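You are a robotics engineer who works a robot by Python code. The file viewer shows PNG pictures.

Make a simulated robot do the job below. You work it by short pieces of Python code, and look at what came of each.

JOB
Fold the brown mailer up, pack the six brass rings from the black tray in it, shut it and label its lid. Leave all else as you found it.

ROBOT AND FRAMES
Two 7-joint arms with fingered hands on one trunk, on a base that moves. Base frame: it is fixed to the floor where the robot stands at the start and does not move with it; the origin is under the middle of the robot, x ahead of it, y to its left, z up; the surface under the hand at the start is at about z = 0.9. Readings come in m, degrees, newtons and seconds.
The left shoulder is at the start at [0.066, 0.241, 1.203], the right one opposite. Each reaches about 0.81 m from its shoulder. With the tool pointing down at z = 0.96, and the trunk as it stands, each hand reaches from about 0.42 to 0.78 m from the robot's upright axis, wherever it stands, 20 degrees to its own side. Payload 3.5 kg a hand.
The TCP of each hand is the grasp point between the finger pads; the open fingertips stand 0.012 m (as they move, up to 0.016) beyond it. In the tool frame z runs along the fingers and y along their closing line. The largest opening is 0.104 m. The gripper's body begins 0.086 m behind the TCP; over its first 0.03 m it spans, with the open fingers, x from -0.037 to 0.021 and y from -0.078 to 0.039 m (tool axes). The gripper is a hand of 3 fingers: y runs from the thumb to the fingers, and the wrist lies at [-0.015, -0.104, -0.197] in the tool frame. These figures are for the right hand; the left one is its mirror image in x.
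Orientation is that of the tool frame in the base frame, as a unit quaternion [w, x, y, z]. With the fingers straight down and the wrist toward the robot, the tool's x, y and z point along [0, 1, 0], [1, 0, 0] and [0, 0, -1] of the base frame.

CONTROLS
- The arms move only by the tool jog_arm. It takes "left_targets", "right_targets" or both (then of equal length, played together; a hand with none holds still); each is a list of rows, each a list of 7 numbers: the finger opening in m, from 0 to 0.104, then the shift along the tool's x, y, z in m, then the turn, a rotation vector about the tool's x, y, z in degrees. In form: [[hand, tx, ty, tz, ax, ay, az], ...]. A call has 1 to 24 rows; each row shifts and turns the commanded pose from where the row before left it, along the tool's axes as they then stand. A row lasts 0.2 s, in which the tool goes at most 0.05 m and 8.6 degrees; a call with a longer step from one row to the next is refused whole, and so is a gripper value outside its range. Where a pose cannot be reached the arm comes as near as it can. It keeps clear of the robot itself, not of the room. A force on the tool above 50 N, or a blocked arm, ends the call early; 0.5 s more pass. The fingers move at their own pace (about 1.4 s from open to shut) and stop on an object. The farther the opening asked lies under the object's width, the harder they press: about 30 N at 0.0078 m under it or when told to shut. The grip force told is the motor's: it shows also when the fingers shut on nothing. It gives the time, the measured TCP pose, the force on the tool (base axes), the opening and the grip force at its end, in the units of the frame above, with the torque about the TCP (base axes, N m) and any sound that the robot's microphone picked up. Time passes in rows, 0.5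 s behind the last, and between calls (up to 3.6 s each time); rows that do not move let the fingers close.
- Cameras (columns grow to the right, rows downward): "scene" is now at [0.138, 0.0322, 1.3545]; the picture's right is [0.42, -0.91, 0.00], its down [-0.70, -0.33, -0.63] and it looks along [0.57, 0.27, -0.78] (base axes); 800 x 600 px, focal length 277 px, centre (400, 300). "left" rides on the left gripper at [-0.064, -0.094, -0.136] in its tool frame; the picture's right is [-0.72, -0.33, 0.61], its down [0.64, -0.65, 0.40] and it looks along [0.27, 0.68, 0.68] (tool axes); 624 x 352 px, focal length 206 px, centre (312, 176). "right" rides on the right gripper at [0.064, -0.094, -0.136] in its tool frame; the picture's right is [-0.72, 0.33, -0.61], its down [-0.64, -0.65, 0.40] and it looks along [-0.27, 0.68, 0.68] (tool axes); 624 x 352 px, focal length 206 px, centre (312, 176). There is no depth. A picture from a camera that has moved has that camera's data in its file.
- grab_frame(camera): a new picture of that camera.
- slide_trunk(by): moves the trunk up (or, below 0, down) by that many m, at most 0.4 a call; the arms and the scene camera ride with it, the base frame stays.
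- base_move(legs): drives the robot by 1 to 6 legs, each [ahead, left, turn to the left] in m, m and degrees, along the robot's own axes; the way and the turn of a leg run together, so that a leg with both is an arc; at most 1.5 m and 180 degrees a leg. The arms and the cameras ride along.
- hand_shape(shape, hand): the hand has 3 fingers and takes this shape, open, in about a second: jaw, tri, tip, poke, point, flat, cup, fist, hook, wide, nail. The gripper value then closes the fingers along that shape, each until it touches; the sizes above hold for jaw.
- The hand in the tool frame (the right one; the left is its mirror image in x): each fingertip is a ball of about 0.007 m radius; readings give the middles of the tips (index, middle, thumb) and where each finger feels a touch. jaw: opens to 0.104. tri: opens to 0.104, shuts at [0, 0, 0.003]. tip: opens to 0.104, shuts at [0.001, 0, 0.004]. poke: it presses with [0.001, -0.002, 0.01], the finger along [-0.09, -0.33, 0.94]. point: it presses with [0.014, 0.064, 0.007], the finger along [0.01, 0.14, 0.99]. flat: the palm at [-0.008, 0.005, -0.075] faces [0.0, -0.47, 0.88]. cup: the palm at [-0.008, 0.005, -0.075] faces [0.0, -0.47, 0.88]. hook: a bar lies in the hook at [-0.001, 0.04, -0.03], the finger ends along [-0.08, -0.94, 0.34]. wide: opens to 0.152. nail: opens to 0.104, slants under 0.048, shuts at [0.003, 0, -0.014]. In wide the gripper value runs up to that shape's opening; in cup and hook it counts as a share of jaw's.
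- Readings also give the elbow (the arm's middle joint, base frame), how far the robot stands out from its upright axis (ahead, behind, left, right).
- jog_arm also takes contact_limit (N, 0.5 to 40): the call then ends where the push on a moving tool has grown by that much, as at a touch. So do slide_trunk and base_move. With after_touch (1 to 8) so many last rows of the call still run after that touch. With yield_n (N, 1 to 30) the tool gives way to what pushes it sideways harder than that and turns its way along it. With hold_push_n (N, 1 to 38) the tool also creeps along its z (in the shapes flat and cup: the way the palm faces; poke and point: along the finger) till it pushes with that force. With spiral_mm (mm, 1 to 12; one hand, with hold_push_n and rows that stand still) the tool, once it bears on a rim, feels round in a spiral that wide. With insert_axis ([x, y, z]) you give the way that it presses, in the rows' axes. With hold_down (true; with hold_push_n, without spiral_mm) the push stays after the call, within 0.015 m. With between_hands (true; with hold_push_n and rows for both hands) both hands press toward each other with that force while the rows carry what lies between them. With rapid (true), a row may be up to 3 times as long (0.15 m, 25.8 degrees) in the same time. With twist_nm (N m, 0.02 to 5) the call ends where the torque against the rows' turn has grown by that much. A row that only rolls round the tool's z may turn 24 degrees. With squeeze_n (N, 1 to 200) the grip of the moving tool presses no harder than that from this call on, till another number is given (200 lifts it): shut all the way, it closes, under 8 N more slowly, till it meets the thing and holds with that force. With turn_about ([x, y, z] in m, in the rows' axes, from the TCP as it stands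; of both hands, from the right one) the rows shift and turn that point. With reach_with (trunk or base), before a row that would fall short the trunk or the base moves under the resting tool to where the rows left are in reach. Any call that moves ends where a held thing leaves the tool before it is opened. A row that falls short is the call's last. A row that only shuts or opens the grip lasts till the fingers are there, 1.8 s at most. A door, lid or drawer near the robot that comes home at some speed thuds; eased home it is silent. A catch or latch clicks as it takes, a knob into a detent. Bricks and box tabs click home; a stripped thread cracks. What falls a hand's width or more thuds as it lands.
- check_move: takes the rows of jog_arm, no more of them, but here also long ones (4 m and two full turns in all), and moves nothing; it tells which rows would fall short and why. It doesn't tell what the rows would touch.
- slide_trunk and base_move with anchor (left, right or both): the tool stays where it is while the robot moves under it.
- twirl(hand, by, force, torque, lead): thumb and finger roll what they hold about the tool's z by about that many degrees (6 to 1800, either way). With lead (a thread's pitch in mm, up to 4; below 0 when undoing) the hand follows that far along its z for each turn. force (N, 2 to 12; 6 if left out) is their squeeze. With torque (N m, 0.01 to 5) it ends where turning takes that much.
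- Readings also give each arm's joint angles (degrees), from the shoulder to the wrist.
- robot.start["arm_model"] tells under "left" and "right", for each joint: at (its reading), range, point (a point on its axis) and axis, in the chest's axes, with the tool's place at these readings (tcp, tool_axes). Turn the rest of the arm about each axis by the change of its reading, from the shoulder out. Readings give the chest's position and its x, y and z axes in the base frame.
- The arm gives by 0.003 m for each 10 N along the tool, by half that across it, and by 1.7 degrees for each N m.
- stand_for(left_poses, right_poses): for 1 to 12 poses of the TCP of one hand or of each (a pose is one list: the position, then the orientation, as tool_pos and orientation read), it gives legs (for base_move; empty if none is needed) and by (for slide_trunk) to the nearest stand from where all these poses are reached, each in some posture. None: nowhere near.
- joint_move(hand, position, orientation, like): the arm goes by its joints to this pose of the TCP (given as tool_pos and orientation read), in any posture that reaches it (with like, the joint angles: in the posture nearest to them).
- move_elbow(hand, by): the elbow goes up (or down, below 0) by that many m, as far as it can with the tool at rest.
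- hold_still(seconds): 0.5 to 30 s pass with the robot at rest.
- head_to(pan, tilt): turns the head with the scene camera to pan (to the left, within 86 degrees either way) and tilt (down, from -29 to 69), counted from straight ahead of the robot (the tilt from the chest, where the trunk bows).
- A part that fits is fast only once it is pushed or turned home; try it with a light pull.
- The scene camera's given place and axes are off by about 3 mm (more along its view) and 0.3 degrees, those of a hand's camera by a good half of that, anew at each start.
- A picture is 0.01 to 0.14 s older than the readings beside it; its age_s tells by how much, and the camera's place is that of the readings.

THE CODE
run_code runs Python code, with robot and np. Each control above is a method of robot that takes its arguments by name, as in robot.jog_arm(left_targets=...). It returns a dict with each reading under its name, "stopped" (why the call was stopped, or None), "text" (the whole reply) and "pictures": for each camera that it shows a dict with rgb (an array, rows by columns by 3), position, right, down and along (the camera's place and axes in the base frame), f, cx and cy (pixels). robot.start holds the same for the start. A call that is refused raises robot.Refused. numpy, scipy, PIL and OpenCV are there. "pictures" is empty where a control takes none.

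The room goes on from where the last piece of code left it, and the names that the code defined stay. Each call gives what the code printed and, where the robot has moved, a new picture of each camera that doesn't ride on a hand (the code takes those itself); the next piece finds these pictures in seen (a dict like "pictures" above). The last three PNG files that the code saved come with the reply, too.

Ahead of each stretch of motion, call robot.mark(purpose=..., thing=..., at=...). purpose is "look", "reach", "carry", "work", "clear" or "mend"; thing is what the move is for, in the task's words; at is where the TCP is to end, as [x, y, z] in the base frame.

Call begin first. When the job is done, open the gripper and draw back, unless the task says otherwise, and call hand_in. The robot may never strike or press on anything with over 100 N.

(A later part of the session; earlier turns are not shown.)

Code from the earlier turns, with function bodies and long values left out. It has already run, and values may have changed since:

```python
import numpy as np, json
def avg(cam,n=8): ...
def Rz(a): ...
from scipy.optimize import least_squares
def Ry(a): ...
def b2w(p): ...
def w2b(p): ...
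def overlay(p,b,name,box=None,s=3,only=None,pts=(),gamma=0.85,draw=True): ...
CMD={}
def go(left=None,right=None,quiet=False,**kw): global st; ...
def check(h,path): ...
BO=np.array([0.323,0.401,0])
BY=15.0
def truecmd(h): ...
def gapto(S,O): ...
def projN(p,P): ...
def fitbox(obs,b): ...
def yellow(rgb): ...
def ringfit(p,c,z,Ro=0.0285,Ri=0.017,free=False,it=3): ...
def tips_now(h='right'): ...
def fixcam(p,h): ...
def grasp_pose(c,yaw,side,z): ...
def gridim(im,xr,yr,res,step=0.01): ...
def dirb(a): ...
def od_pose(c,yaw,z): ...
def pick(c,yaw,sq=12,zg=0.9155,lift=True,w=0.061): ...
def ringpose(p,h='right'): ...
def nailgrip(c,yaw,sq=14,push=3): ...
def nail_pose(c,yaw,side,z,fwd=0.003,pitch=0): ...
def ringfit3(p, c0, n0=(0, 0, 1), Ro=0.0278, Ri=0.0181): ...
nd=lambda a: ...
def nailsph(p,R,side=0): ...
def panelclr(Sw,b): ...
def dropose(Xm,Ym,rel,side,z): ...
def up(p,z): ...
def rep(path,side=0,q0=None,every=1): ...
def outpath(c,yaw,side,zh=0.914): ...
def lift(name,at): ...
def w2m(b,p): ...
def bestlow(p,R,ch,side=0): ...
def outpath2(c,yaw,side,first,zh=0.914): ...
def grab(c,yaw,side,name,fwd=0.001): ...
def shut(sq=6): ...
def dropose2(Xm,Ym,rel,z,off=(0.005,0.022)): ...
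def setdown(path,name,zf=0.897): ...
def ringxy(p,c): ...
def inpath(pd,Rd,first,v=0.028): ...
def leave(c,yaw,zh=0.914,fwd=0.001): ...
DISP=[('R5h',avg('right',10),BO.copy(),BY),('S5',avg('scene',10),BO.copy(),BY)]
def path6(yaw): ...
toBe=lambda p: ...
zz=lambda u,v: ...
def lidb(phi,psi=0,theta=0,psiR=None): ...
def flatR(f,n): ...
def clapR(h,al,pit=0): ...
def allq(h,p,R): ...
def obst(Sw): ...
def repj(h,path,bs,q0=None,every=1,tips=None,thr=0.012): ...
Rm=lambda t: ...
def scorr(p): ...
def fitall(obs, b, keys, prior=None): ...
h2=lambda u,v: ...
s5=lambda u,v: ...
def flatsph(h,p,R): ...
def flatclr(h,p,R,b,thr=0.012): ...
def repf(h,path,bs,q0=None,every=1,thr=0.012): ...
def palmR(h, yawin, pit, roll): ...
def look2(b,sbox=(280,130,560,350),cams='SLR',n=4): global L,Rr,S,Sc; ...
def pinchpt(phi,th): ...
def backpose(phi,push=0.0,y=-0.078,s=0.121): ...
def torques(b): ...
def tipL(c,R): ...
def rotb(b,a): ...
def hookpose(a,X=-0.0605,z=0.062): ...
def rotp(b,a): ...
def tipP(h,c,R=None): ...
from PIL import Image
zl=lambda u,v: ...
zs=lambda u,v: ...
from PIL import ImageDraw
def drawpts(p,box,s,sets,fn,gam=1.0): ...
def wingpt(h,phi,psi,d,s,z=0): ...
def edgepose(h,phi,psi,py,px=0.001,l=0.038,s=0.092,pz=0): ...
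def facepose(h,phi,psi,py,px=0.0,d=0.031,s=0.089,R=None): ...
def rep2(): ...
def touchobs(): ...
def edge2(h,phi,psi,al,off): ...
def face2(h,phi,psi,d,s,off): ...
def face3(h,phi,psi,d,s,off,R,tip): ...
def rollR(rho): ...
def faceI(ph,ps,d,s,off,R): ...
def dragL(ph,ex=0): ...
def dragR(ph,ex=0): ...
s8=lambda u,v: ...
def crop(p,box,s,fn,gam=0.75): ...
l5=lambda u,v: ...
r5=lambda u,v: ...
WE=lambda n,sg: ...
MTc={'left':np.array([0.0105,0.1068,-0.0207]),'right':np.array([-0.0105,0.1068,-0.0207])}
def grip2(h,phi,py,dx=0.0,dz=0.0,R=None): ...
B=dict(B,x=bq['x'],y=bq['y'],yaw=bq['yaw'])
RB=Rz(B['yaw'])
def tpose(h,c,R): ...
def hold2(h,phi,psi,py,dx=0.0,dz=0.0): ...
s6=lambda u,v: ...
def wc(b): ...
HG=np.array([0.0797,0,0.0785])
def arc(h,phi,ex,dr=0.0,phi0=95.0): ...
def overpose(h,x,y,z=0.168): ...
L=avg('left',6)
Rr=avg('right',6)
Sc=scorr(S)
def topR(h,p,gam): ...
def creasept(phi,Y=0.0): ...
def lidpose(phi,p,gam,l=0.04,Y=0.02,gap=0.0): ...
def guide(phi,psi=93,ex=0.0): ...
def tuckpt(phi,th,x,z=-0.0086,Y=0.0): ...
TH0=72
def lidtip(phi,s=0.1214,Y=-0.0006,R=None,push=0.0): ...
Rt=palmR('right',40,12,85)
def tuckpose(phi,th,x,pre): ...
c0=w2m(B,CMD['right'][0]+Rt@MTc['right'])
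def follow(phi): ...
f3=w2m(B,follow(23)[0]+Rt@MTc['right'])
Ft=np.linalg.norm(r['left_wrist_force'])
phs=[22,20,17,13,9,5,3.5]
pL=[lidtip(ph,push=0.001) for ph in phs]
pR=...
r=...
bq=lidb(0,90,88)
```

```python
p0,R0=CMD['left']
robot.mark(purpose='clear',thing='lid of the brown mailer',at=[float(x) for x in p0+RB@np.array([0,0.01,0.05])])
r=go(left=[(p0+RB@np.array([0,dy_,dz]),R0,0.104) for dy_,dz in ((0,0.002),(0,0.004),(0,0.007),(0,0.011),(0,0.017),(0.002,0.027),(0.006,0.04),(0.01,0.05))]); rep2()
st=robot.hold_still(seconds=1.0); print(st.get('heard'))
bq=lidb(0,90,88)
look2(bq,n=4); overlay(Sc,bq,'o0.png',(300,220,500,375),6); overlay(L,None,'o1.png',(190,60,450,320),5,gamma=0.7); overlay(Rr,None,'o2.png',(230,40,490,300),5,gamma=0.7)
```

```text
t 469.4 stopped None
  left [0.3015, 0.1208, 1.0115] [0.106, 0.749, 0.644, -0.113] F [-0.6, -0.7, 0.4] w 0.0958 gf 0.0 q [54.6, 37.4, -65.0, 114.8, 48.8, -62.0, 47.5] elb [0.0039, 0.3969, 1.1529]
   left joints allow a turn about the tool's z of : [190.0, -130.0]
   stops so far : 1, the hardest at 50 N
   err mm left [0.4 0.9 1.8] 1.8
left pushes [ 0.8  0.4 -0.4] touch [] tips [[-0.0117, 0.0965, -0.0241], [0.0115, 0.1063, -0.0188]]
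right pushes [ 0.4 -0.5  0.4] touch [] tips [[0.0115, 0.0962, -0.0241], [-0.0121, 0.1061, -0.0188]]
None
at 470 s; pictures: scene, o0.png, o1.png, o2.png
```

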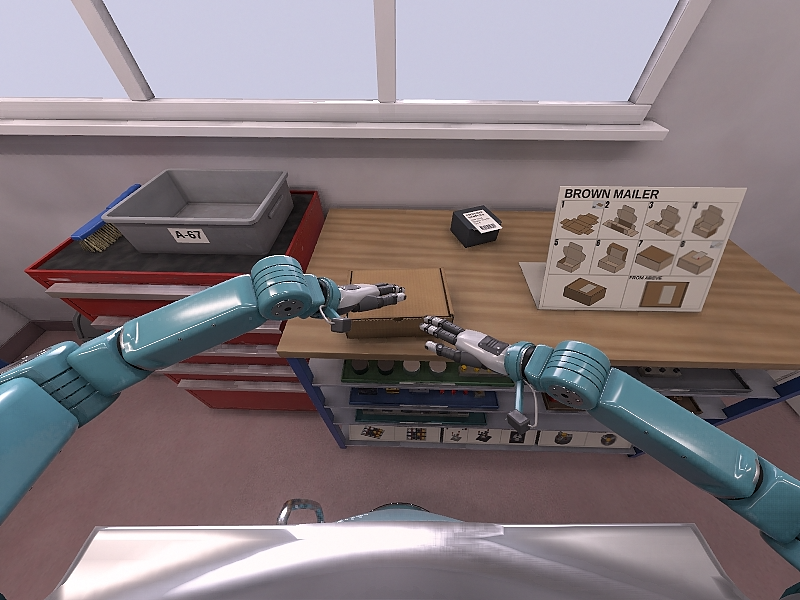

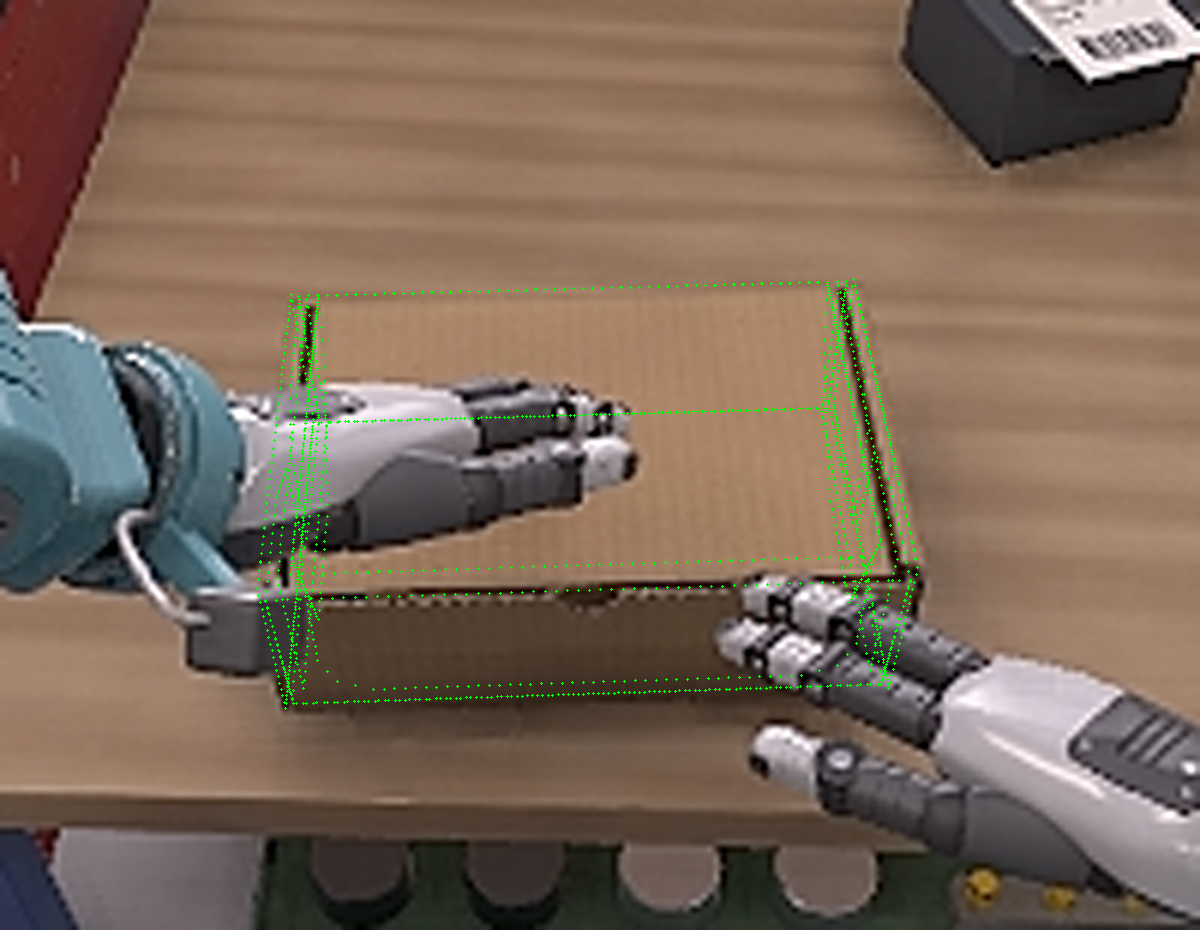

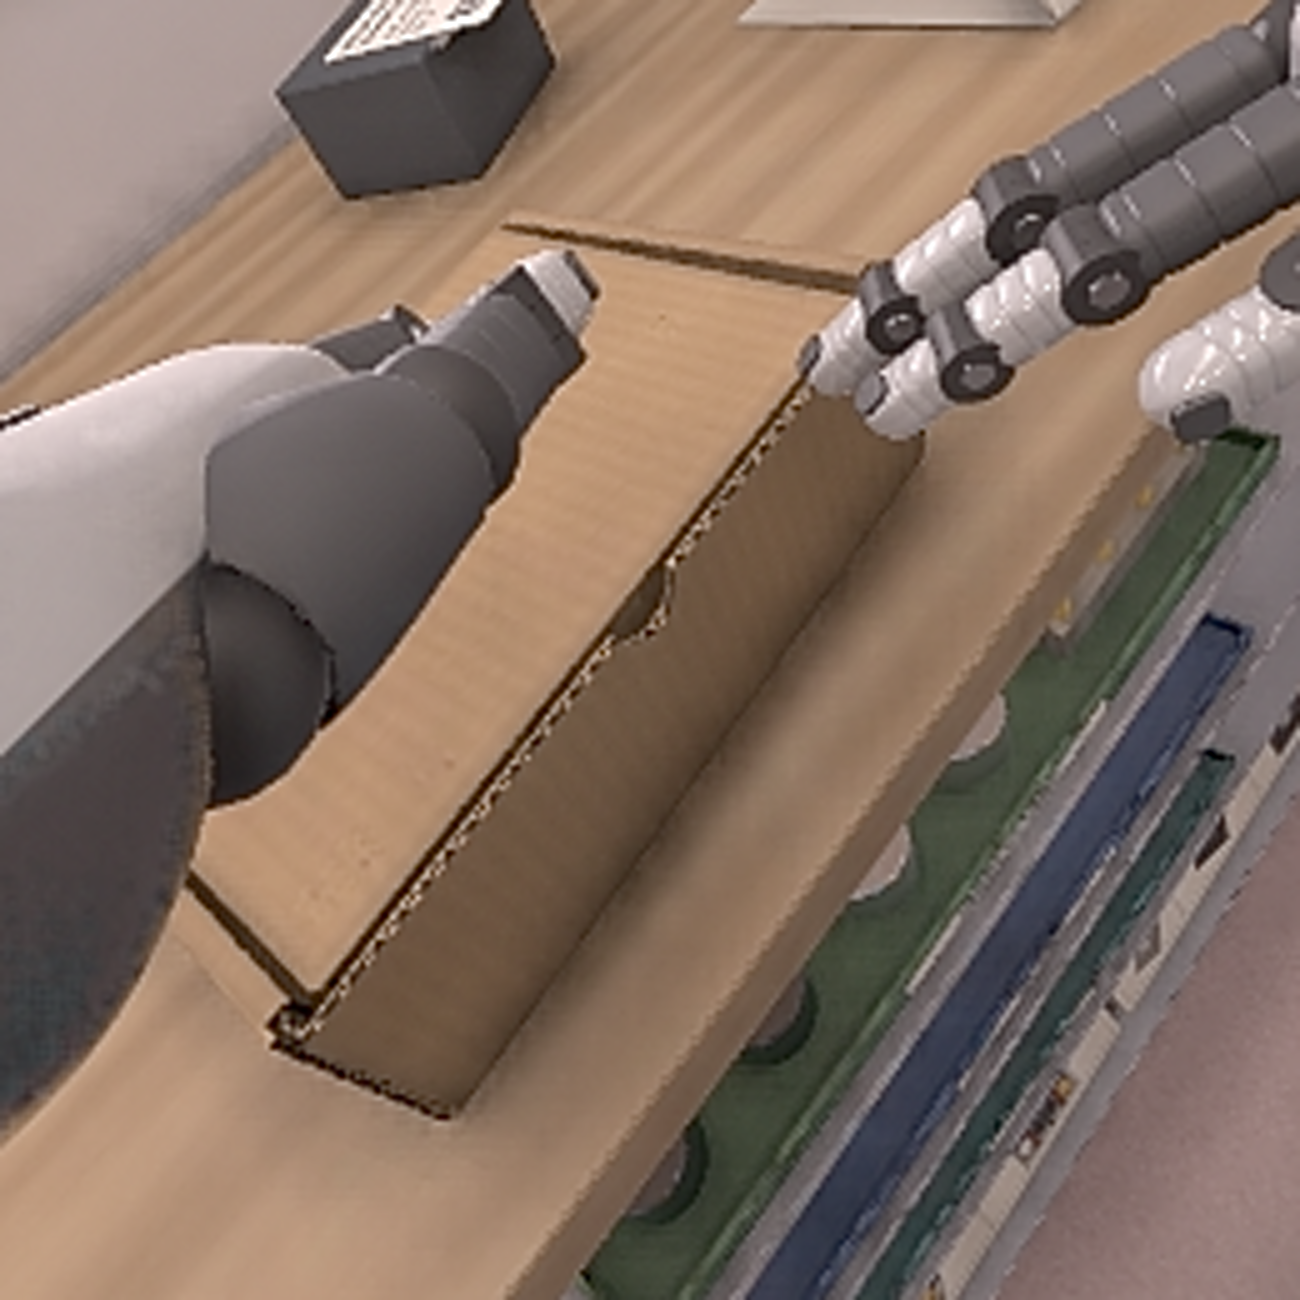

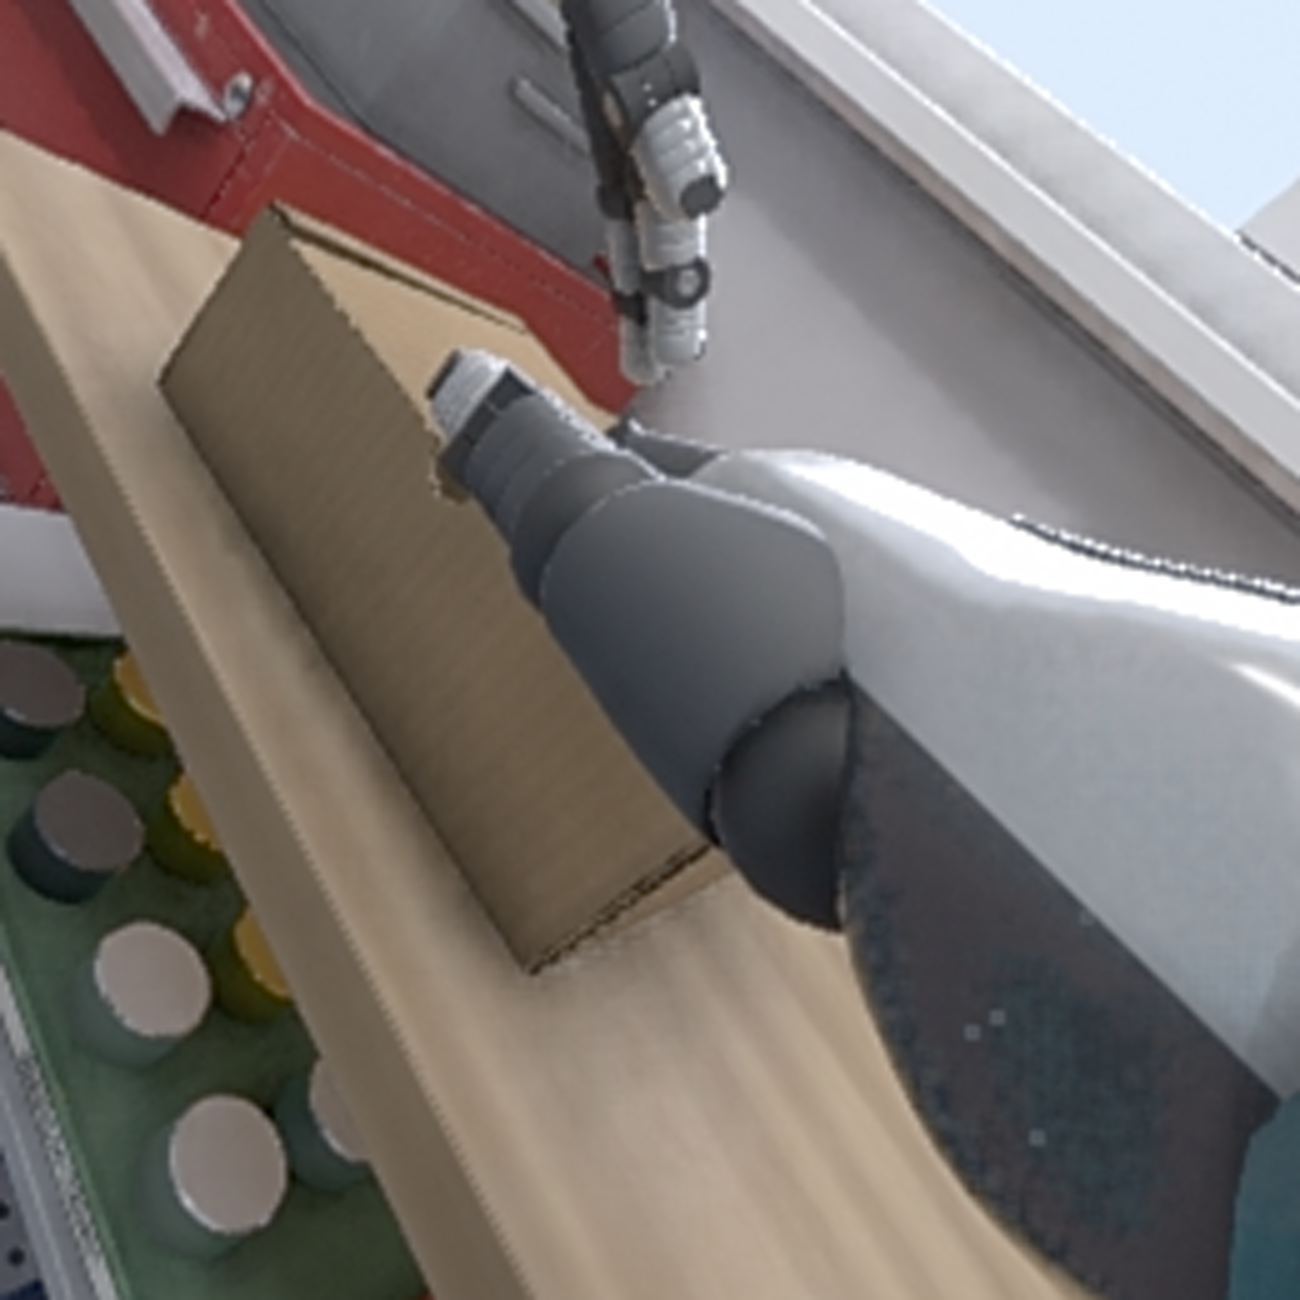

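```python
S=avg('scene',8); L=avg('left',6); Rr=avg('right',6)
Image.fromarray(S['rgb']).resize((1600,1200),Image.BICUBIC).save('s.png')
crop(L,(0,0,624,352),2,'l.png'); crop(Rr,(0,0,624,352),2,'r.png')
print([(d[0],np.round(w2b(d[1]['position']),3), np.round(d[2],4),round(d[3],2)) for d in DISP])
rep2()
```

```text
[('R5h', array([ 0.321, -1.011,  1.05 ]), array([0.1614, 0.3634, 0.    ]), 20.53), ('S5', array([ 0.101, -1.557,  1.459]), array([0.1614, 0.3634, 0.    ]), 20.53), ('R6h', array([ 0.362, -0.983,  1.05 ]), array([0.1614, 0.3634, 0.    ]), 20.53), ('Sfront', array([-0.336, -0.305,  1.459]), array([0.2404, 0.3691, 0.    ]), 18.23), ('Rclap', array([-0.004, -0.587,  1.148]), array([0.2404, 0.3691, 0.    ]), 18.23), ('Sclap', array([-0.336, -0.305,  1.459]), array([0.2404, 0.3691, 0.    ]), 18.23), ('Rclap2', array([-0.042, -0.536,  1.141]), array([0.2404, 0.3691, 0.    ]), 18.23), ('Sclap2', array([-0.336, -0.305,  1.46 ]), array([0.2404, 0.3691, 0.    ]), 18.23), ('Rclap3', array([-0.073, -0.499,  1.134]), array([0.2404, 0.3691, 0.    ]), 18.23), ('Ltop', array([ 0.041, -0.225,  1.259]), array([0.2404, 0.3691, 0.    ]), 18.23), ('Ltop2', array([-0.075, -0.233,  1.2  ]), array([0.2404, 0.3691, 0.    ]), 18.23)]
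left pushes [-0.5 -0.2  0. ] touch [] tips [[-0.0117, 0.0965, -0.0241], [0.0115, 0.1063, -0.0188]]
right pushes [ 0.1  0.  -0. ] touch [] tips [[0.0115, 0.0962, -0.0241], [-0.0121, 0.1061, -0.0188]]
at 470 s; pictures: s.png, l.png, r.png
```

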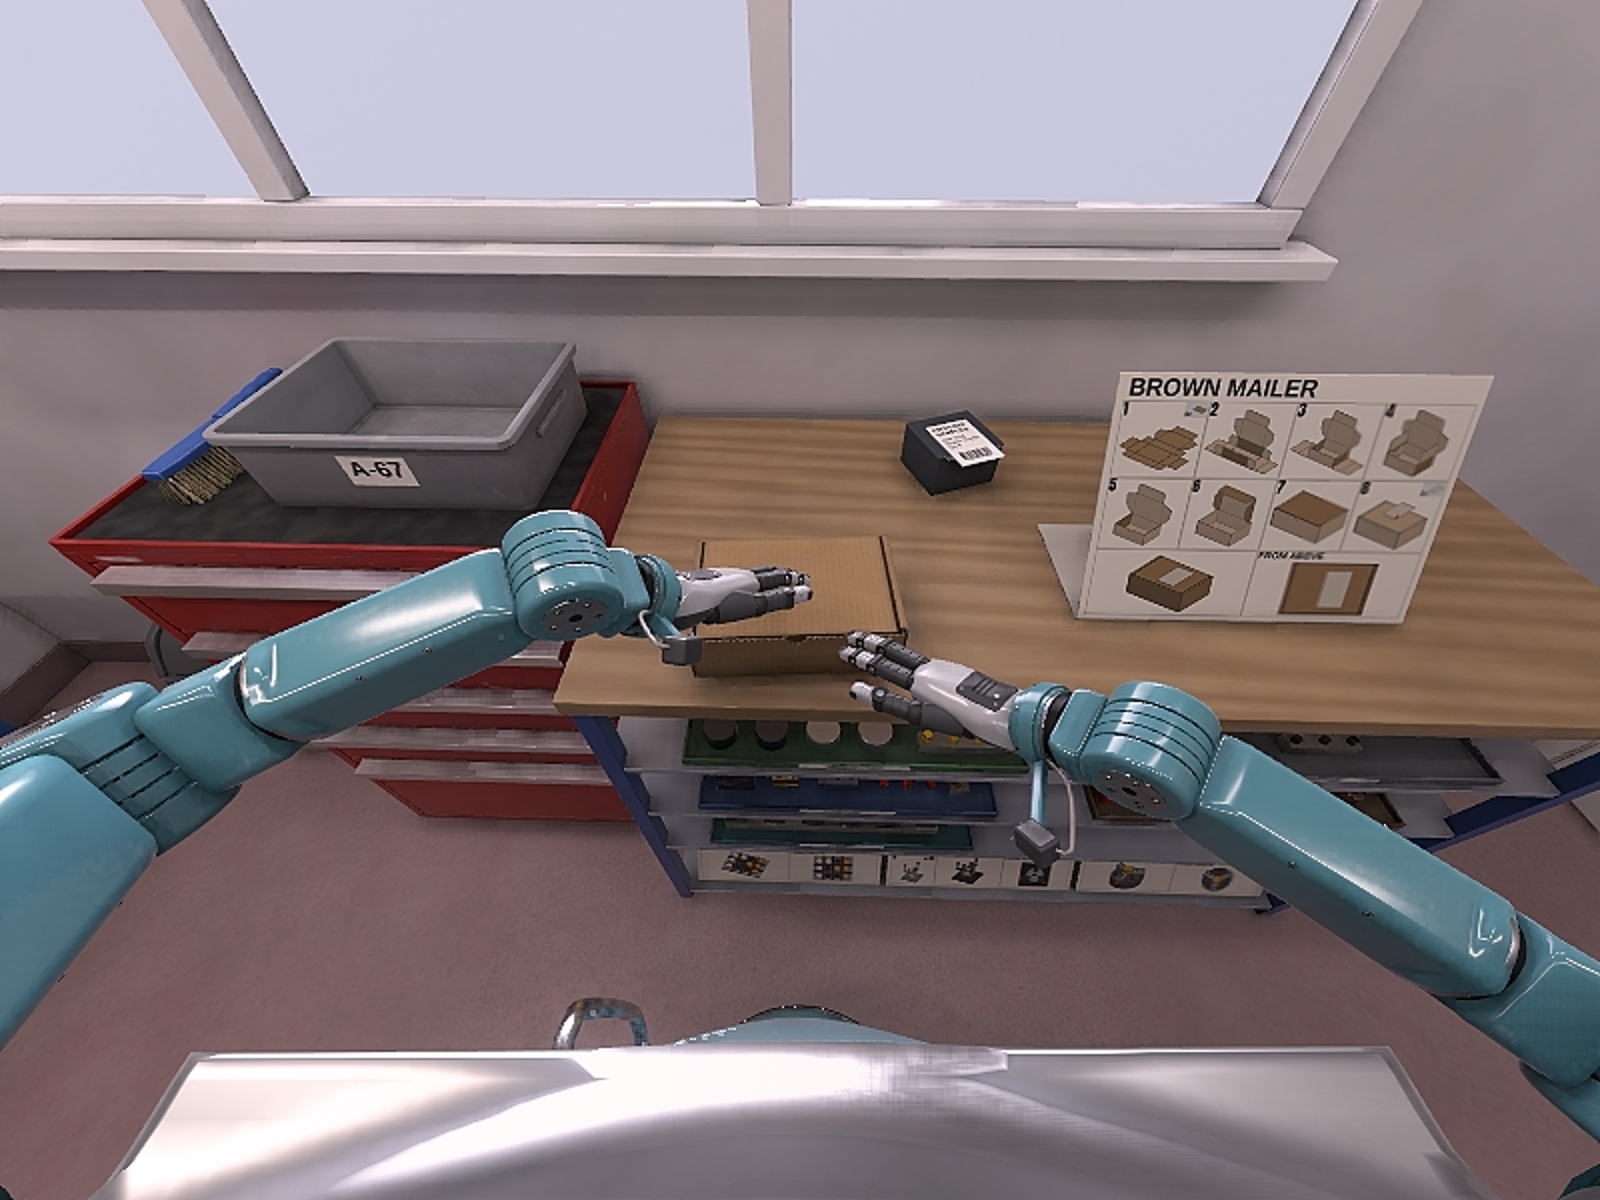

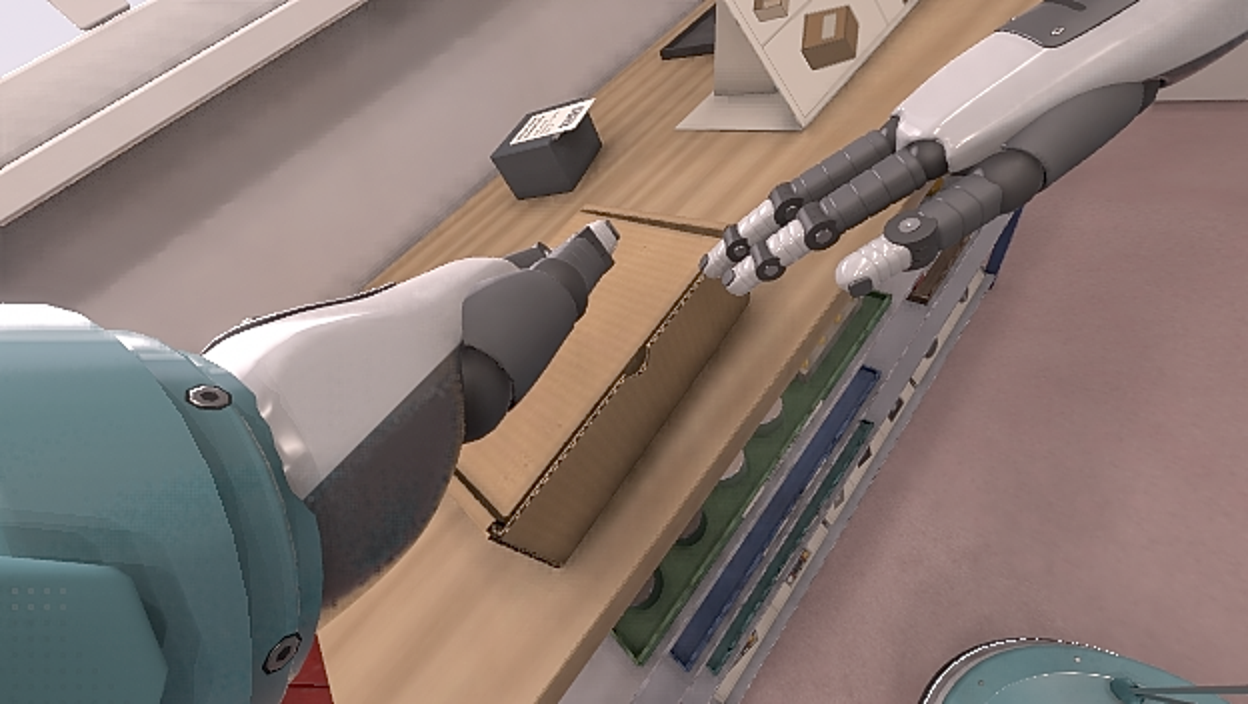

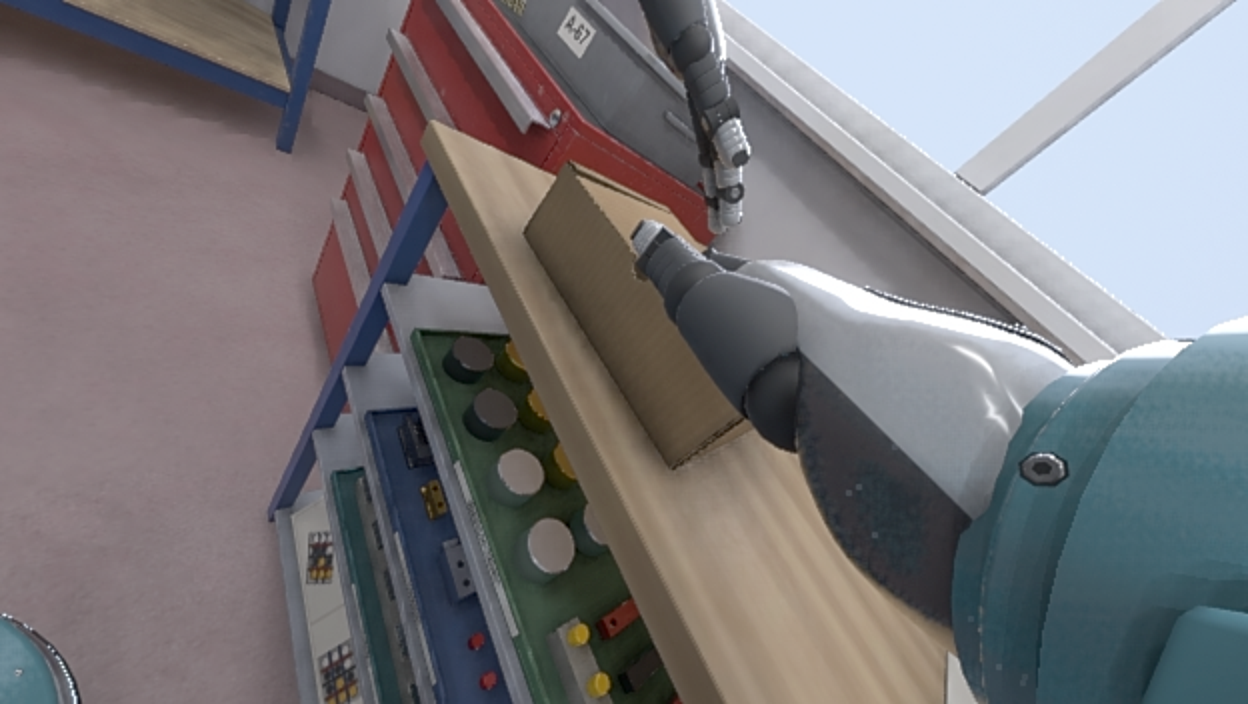

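```python
DISP.append(('Lnow',L,BO.copy(),BY)); DISP.append(('Snow',S,BO.copy(),BY))
def dcrop(name,s=10,half=40):
    nm,p,bo,by=[d for d in DISP if d[0]==name][0]
    c=Rz(by)@np.array([0.45,-0.57,0.96])+bo
    u,v=projN(p,c[None])[0]
    box=(int(u-half),int(v-half),int(u+half),int(v+half))
    a=(np.clip(p['rgb']/255.,0,1)**0.7*255).astype(np.uint8)
    im=Image.fromarray(a).crop(box).resize((2*half*s,2*half*s),Image.BICUBIC)
    ImageDraw.Draw(im).text((5,5),name+str(box),fill=(255,0,0))
    return im,box
def sheet(names,fn,s=10,half=40):
    ims=[dcrop(n,s,half) for n in names]
    W=Image.new('RGB',(2*half*s*2,2*half*s*((len(names)+1)//2)))
    for i,(im,b) in enumerate(ims):
        W.paste(im,((i%2)*2*half*s,(i//2)*2*half*s)); print(names[i],b)
    W.save(fn)
sheet(['Snow','Lnow','Rclap','Rclap2'],'a.png')
sheet(['Rclap3','Ltop','Ltop2','R6h'],'b.png')
crop(S,(540,180,760,320),7,'c.png')
```

```text
Snow (447, 183, 527, 263)
Lnow (239, 21, 319, 101)
Rclap (380, 66, 460, 146)
Rclap2 (433, 20, 513, 100)
Rclap3 (436, 69, 516, 149)
Ltop (285, 52, 365, 132)
Ltop2 (253, 36, 333, 116)
R6h (280, -60, 360, 19)
at 470 s; pictures: a.png, b.png, c.png
```

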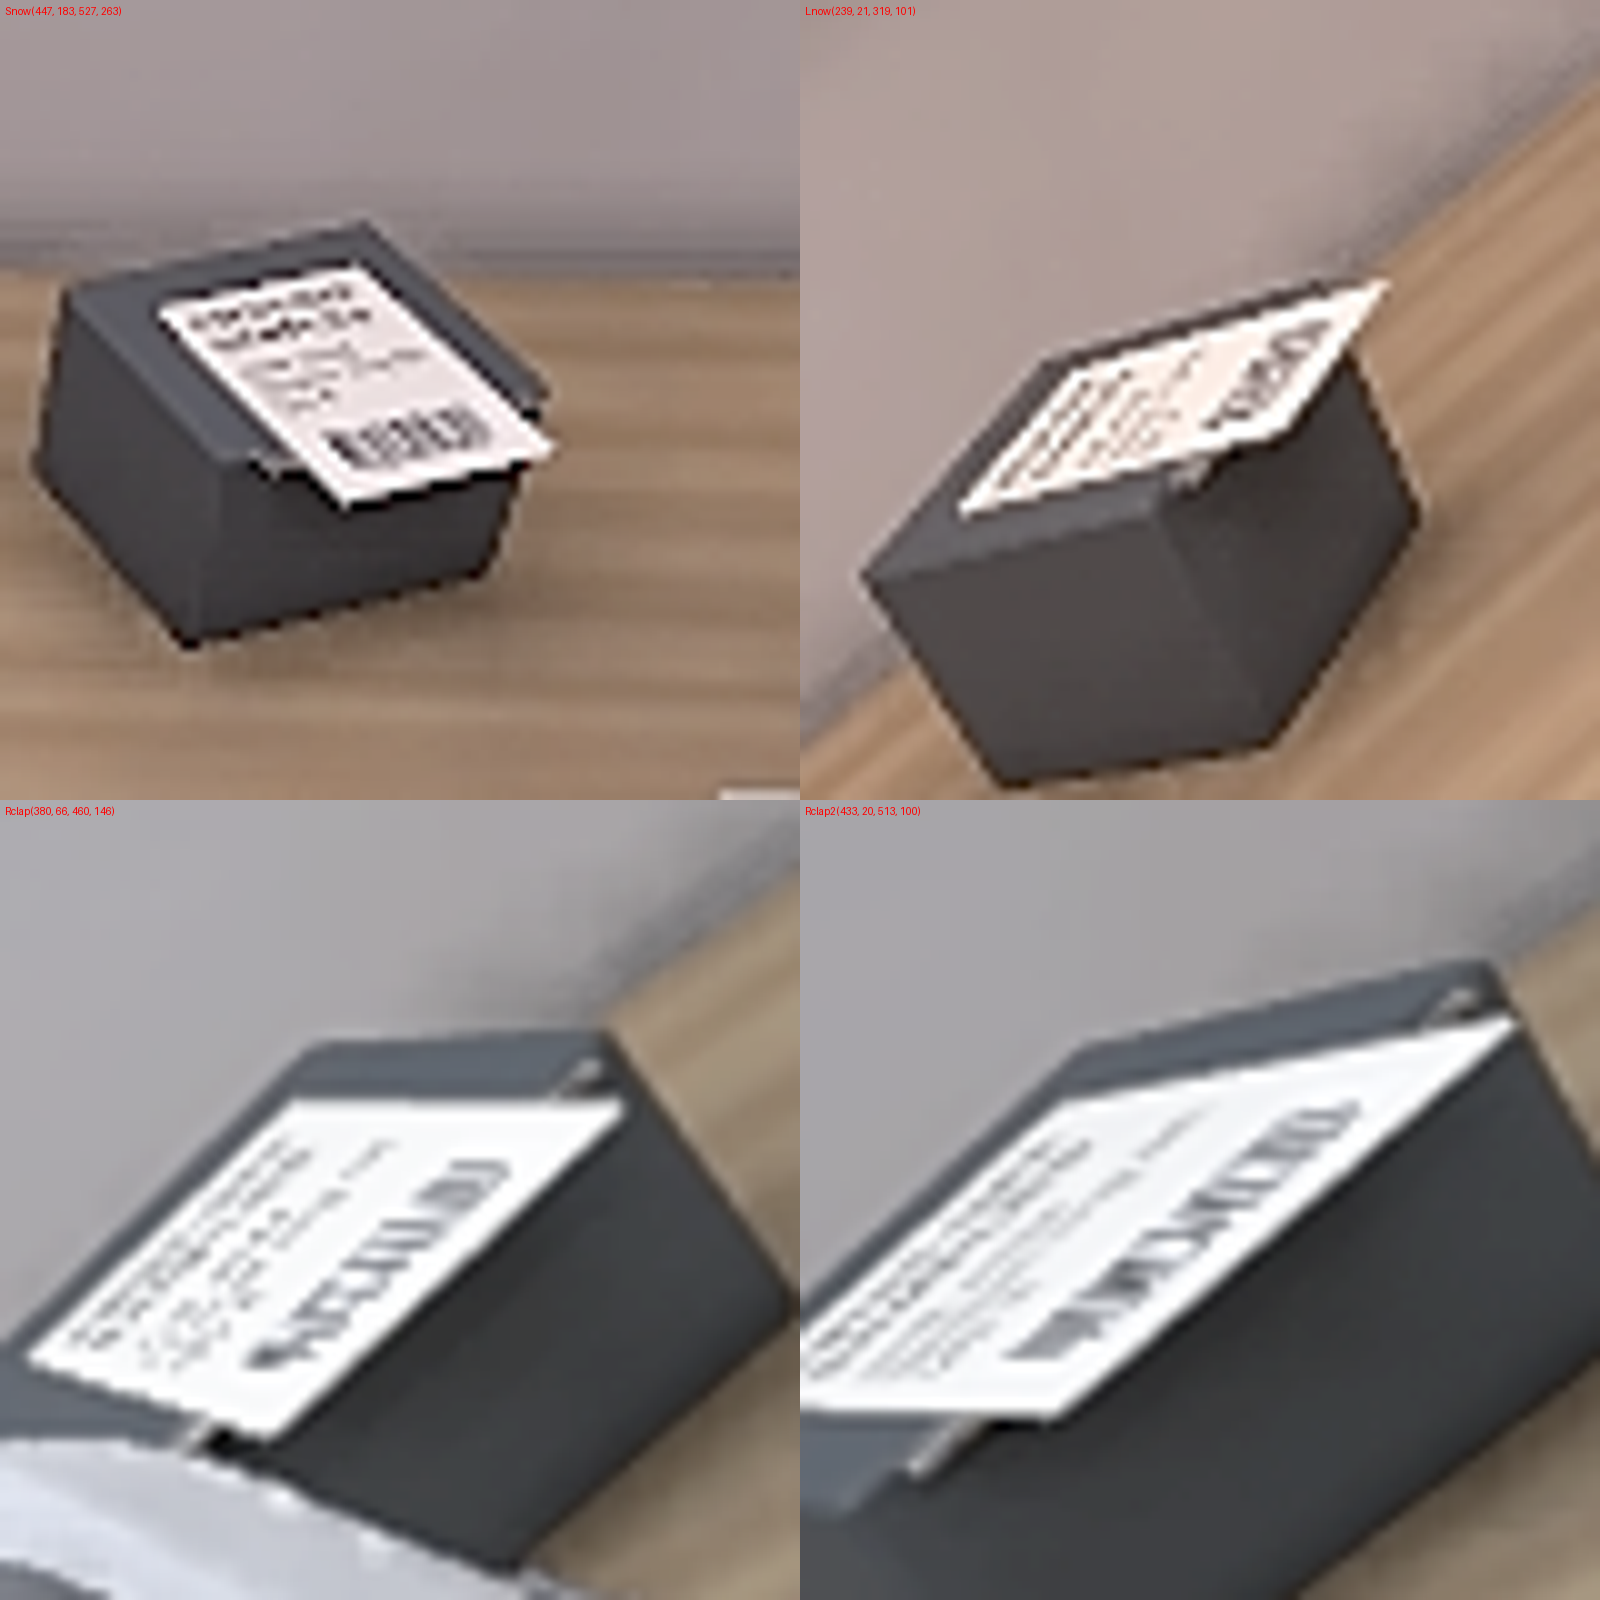

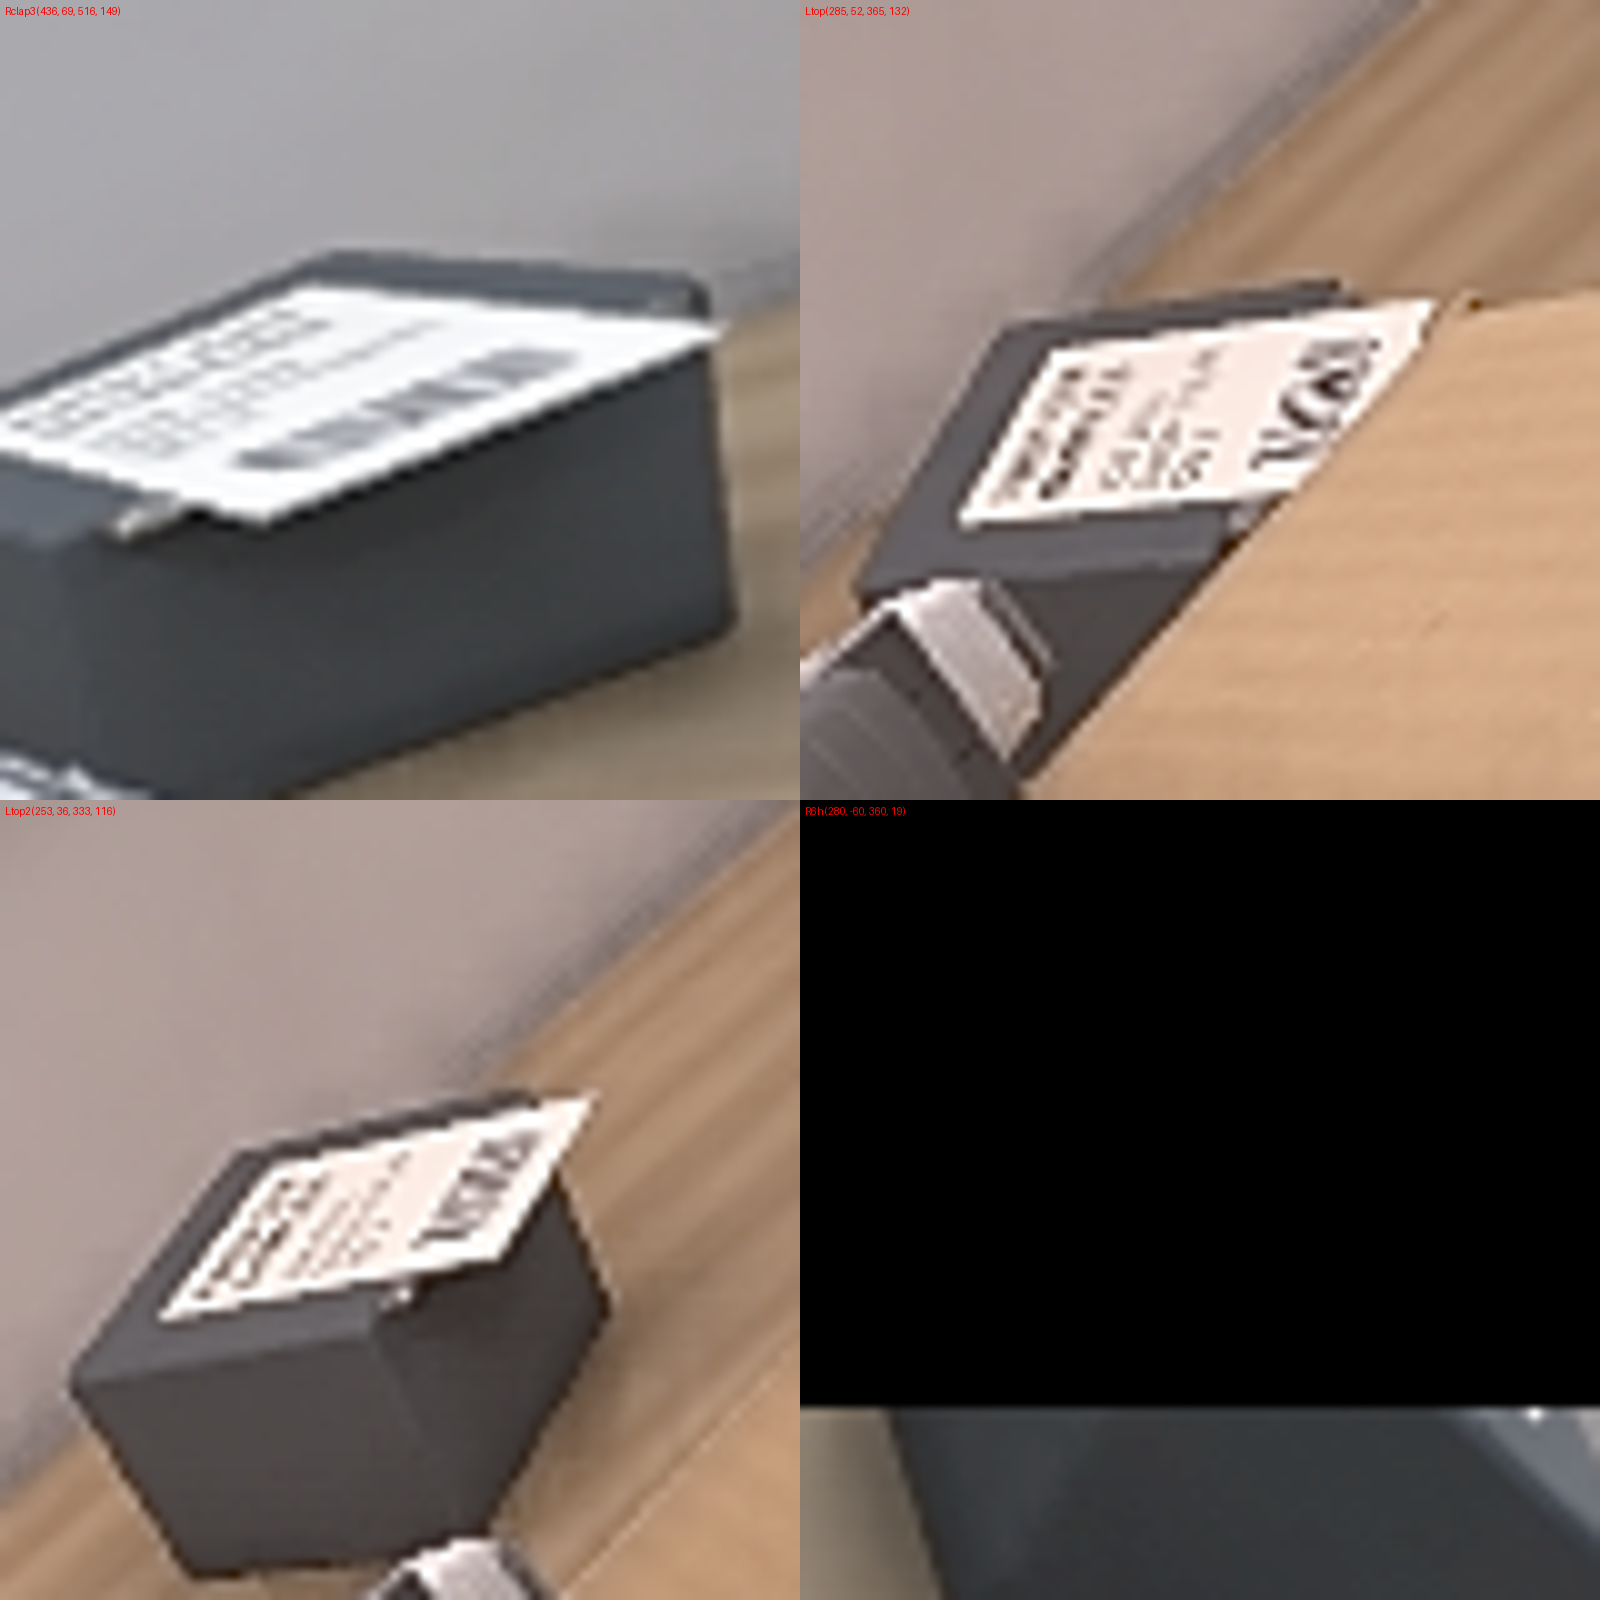

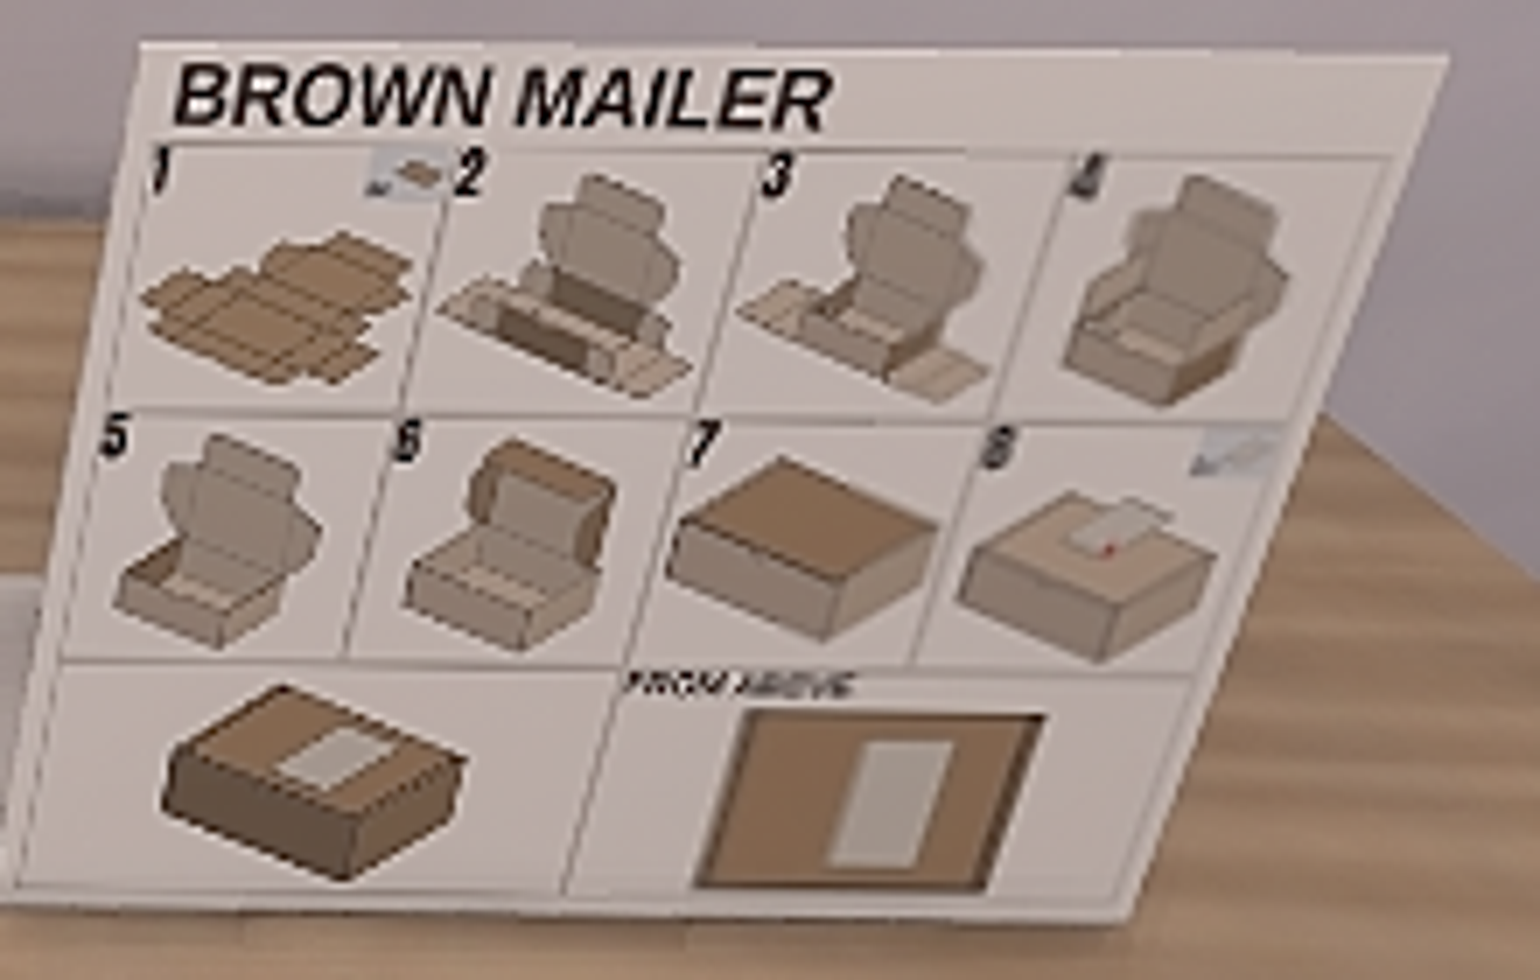

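```python
OB={'Snow':((447,183),dict(lBL=(157,305),lBR=(357,263),lFR=(560,450),lFL=(342,508),tBL=(63,292),tBR=(365,218),tFR=(553,390),tFL=(220,465),bBL=(30,470),bFL=(185,655),bFR=(488,575))),
'Lnow':((239,21),dict(lBL=(155,517),lBR=(275,370),lFR=(592,283),lFL=(485,435),tBL=(58,575),tBR=(245,358),tFL=(360,510),bBL=(200,790),bFL=(475,745),bFR=(625,515))),
'Rclap':((380,66),dict(lBL=(22,560),lBR=(290,300),lFR=(628,303),lFL=(268,640),tBR=(312,242),tFR=(610,230),bFR=(800,510))),
'Rclap2':((433,20),dict(lBR=(265,303),lFR=(722,220),lFL=(257,620),tBR=(283,243),tFR=(688,158))),
'Rclap3':((436,69),dict(lBR=(307,287),lFR=(728,330),lFL=(262,524),tBR=(330,250),tFR=(705,275),bFR=(738,628))),
'Ltop':((285,52),dict(lBL=(157,527),lBR=(252,352),lFR=(640,298))),
'Ltop2':((253,36),dict(lBL=(158,520),lBR=(270,365),lFR=(600,295),lFL=(500,458),tBL=(68,580),tBR=(245,352),tFL=(372,525),bBL=(188,780),bFR=(612,512)))}
PD={d[0]:d[1] for d in DISP}
def dpts(x):
    cx,cy,yaw,Ld,Wd,H,Ll,Wl,ov,zl,zf=x[:11]
    R=Rz(yaw); o=np.array([cx,cy,0.9])  # origin: front face middle at the base; x goes to the back
    P={}
    for nm,(xx,yy) in dict(BL=(Ld,Wd/2),BR=(Ld,-Wd/2),FL=(0,Wd/2),FR=(0,-Wd/2)).items():
        P['t'+nm]=o+R@[xx,yy,H]; P['b'+nm]=o+R@[xx,yy,0]
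    for nm,(xx,yy,z) in dict(BL=(Ll-ov,Wl/2,zl),BR=(Ll-ov,-Wl/2,zl),FL=(-ov,Wl/2,zf),FR=(-ov,-Wl/2,zf)).items():
        P['l'+nm]=o+R@[xx,yy,z]
    return P
def dres(x,pr=False):
    P=dpts(x); out=[]; offs={'S':x[11:13],'L':x[13:15],'R':x[15:17]}
    for n,(o,pts) in OB.items():
        p=PD[n]; p=scorr(p) if n[0]=='S' else p
        rr=[]
        for k,uv in pts.items():
            r=projN(p,b2w(P[k])[None])[0]+offs[n[0]]-(np.array(uv)/10+o-0.5); rr+=list(r)
        if pr: print(n,np.round(rr,1))
        out+=rr
    out+=list(x[11:17]/1.5)
    return np.array(out)
x0=np.r_[0.425,-0.56,22,0.105,0.114,0.072,0.113,0.078,0.03,0.075,0.075,np.zeros(6)]
s=least_squares(dres,x0,x_scale=np.r_[0.01,0.01,1,[0.01]*8,[1]*6]); xd=s.x; print(np.round(xd,4)); dres(xd,True)
print({k:np.round(v,4) for k,v in dpts(xd).items()})
```

```text
[ 0.4121 -0.5586 22.0698  0.1065  0.1164  0.072   0.1143  0.0768  0.033
  0.0745  0.0733  0.7881 -0.7287  0.2002 -0.4732 -0.5751 -0.9048]
Snow [-0.4  0.4 -0.   0.1 -0.1  0.3 -0.  -0.3 -0.3 -0.4  0.   0.5 -0.3 -0.3
  0.7 -0.2  0.   0.4 -0.1 -0.3  0.2  0.1]
Lnow [-0.4 -0.6 -0.3 -0.2  0.1 -0.6 -0.3 -0.5  0.   0.1 -0.2  0.3 -0.9 -0.7
  0.   0.3  0.4  0.1  0.1  0.1]
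Rclap [ 0.2 -0.7  0.1 -0.6 -0.1 -0.6  0.  -1.  -0.1 -0.6 -0.6 -1.1  0.7 -1. ]
Rclap2 [-0.1  0.5  0.5  0.6 -0.2  0.3  0.2  1.   0.1  0.3]
Rclap3 [ 0.2  0.3  0.   0.7 -0.8  0.1  0.3  0.6 -0.3  0.7 -0.   0.9]
Ltop [-0.   0.1  0.1  0.2  0.   0.4]
Ltop2 [ 0.2 -0.   0.2  0.3  0.3 -0.1  0.3 -0.2 -0.1  0.2 -0.7  0.4 -0.2  0.1
  0.7  0.5  0.6 -0.1]
{'tBL': array([ 0.4889, -0.4647,  0.972 ]), 'bBL': array([ 0.4889, -0.4647,  0.9   ]), 'tBR': array([ 0.5326, -0.5725,  0.972 ]), 'bBR': array([ 0.5326, -0.5725,  0.9   ]), 'tFL': array([ 0.3902, -0.5047,  0.972 ]), 'bFL': array([ 0.3902, -0.5047,  0.9   ]), 'tFR': array([ 0.4339, -0.6125,  0.972 ]), 'bFR': array([ 0.4339, -0.6125,  0.9   ]), 'lBL': array([ 0.473 , -0.4925,  0.9745]), 'lBR': array([ 0.5019, -0.5637,  0.9745]), 'lFL': array([ 0.3671, -0.5354,  0.9733]), 'lFR': array([ 0.396 , -0.6066,  0.9733])}
at 470 s; pictures: none, as the robot has not moved
```

```python
import cv2
S32=avg('scene',24)
cor=np.array([[140,42],[1450,55],[1130,920],[-15,900]],float)/7+[540,180]-0.5
cw=[b2w(p) for p in [(0.293,-0.6585,1.168),(0.293,-1.0786,1.168),(0.1468,-1.0788,0.9),(0.1468,-0.6585,0.9)]]
uv=projN(scorr(S32),np.array(cw)); print(uv,cor)
Hh=cv2.getPerspectiveTransform(np.float32([[0,0],[4200,0],[4200,3050],[0,3050]]),np.float32(uv))
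rect=cv2.warpPerspective(S32['rgb'],Hh,(4200,3050),flags=cv2.INTER_CUBIC|cv2.WARP_INVERSE_MAP)
Image.fromarray(rect[2000:3050,2200:4000]).save('a.png')
Image.fromarray(rect[1100:3050,0:4200]).resize((1680,780)).save('b.png')
```

```text
[[558.74429519 181.59664416]
 [746.43247611 183.62029942]
 [696.27756405 309.34700003]
 [535.02427008 306.46732191]] [[559.5        185.5       ]
 [746.64285714 187.35714286]
 [700.92857143 310.92857143]
 [537.35714286 308.07142857]]
at 470 s; pictures: a.png, b.png
```

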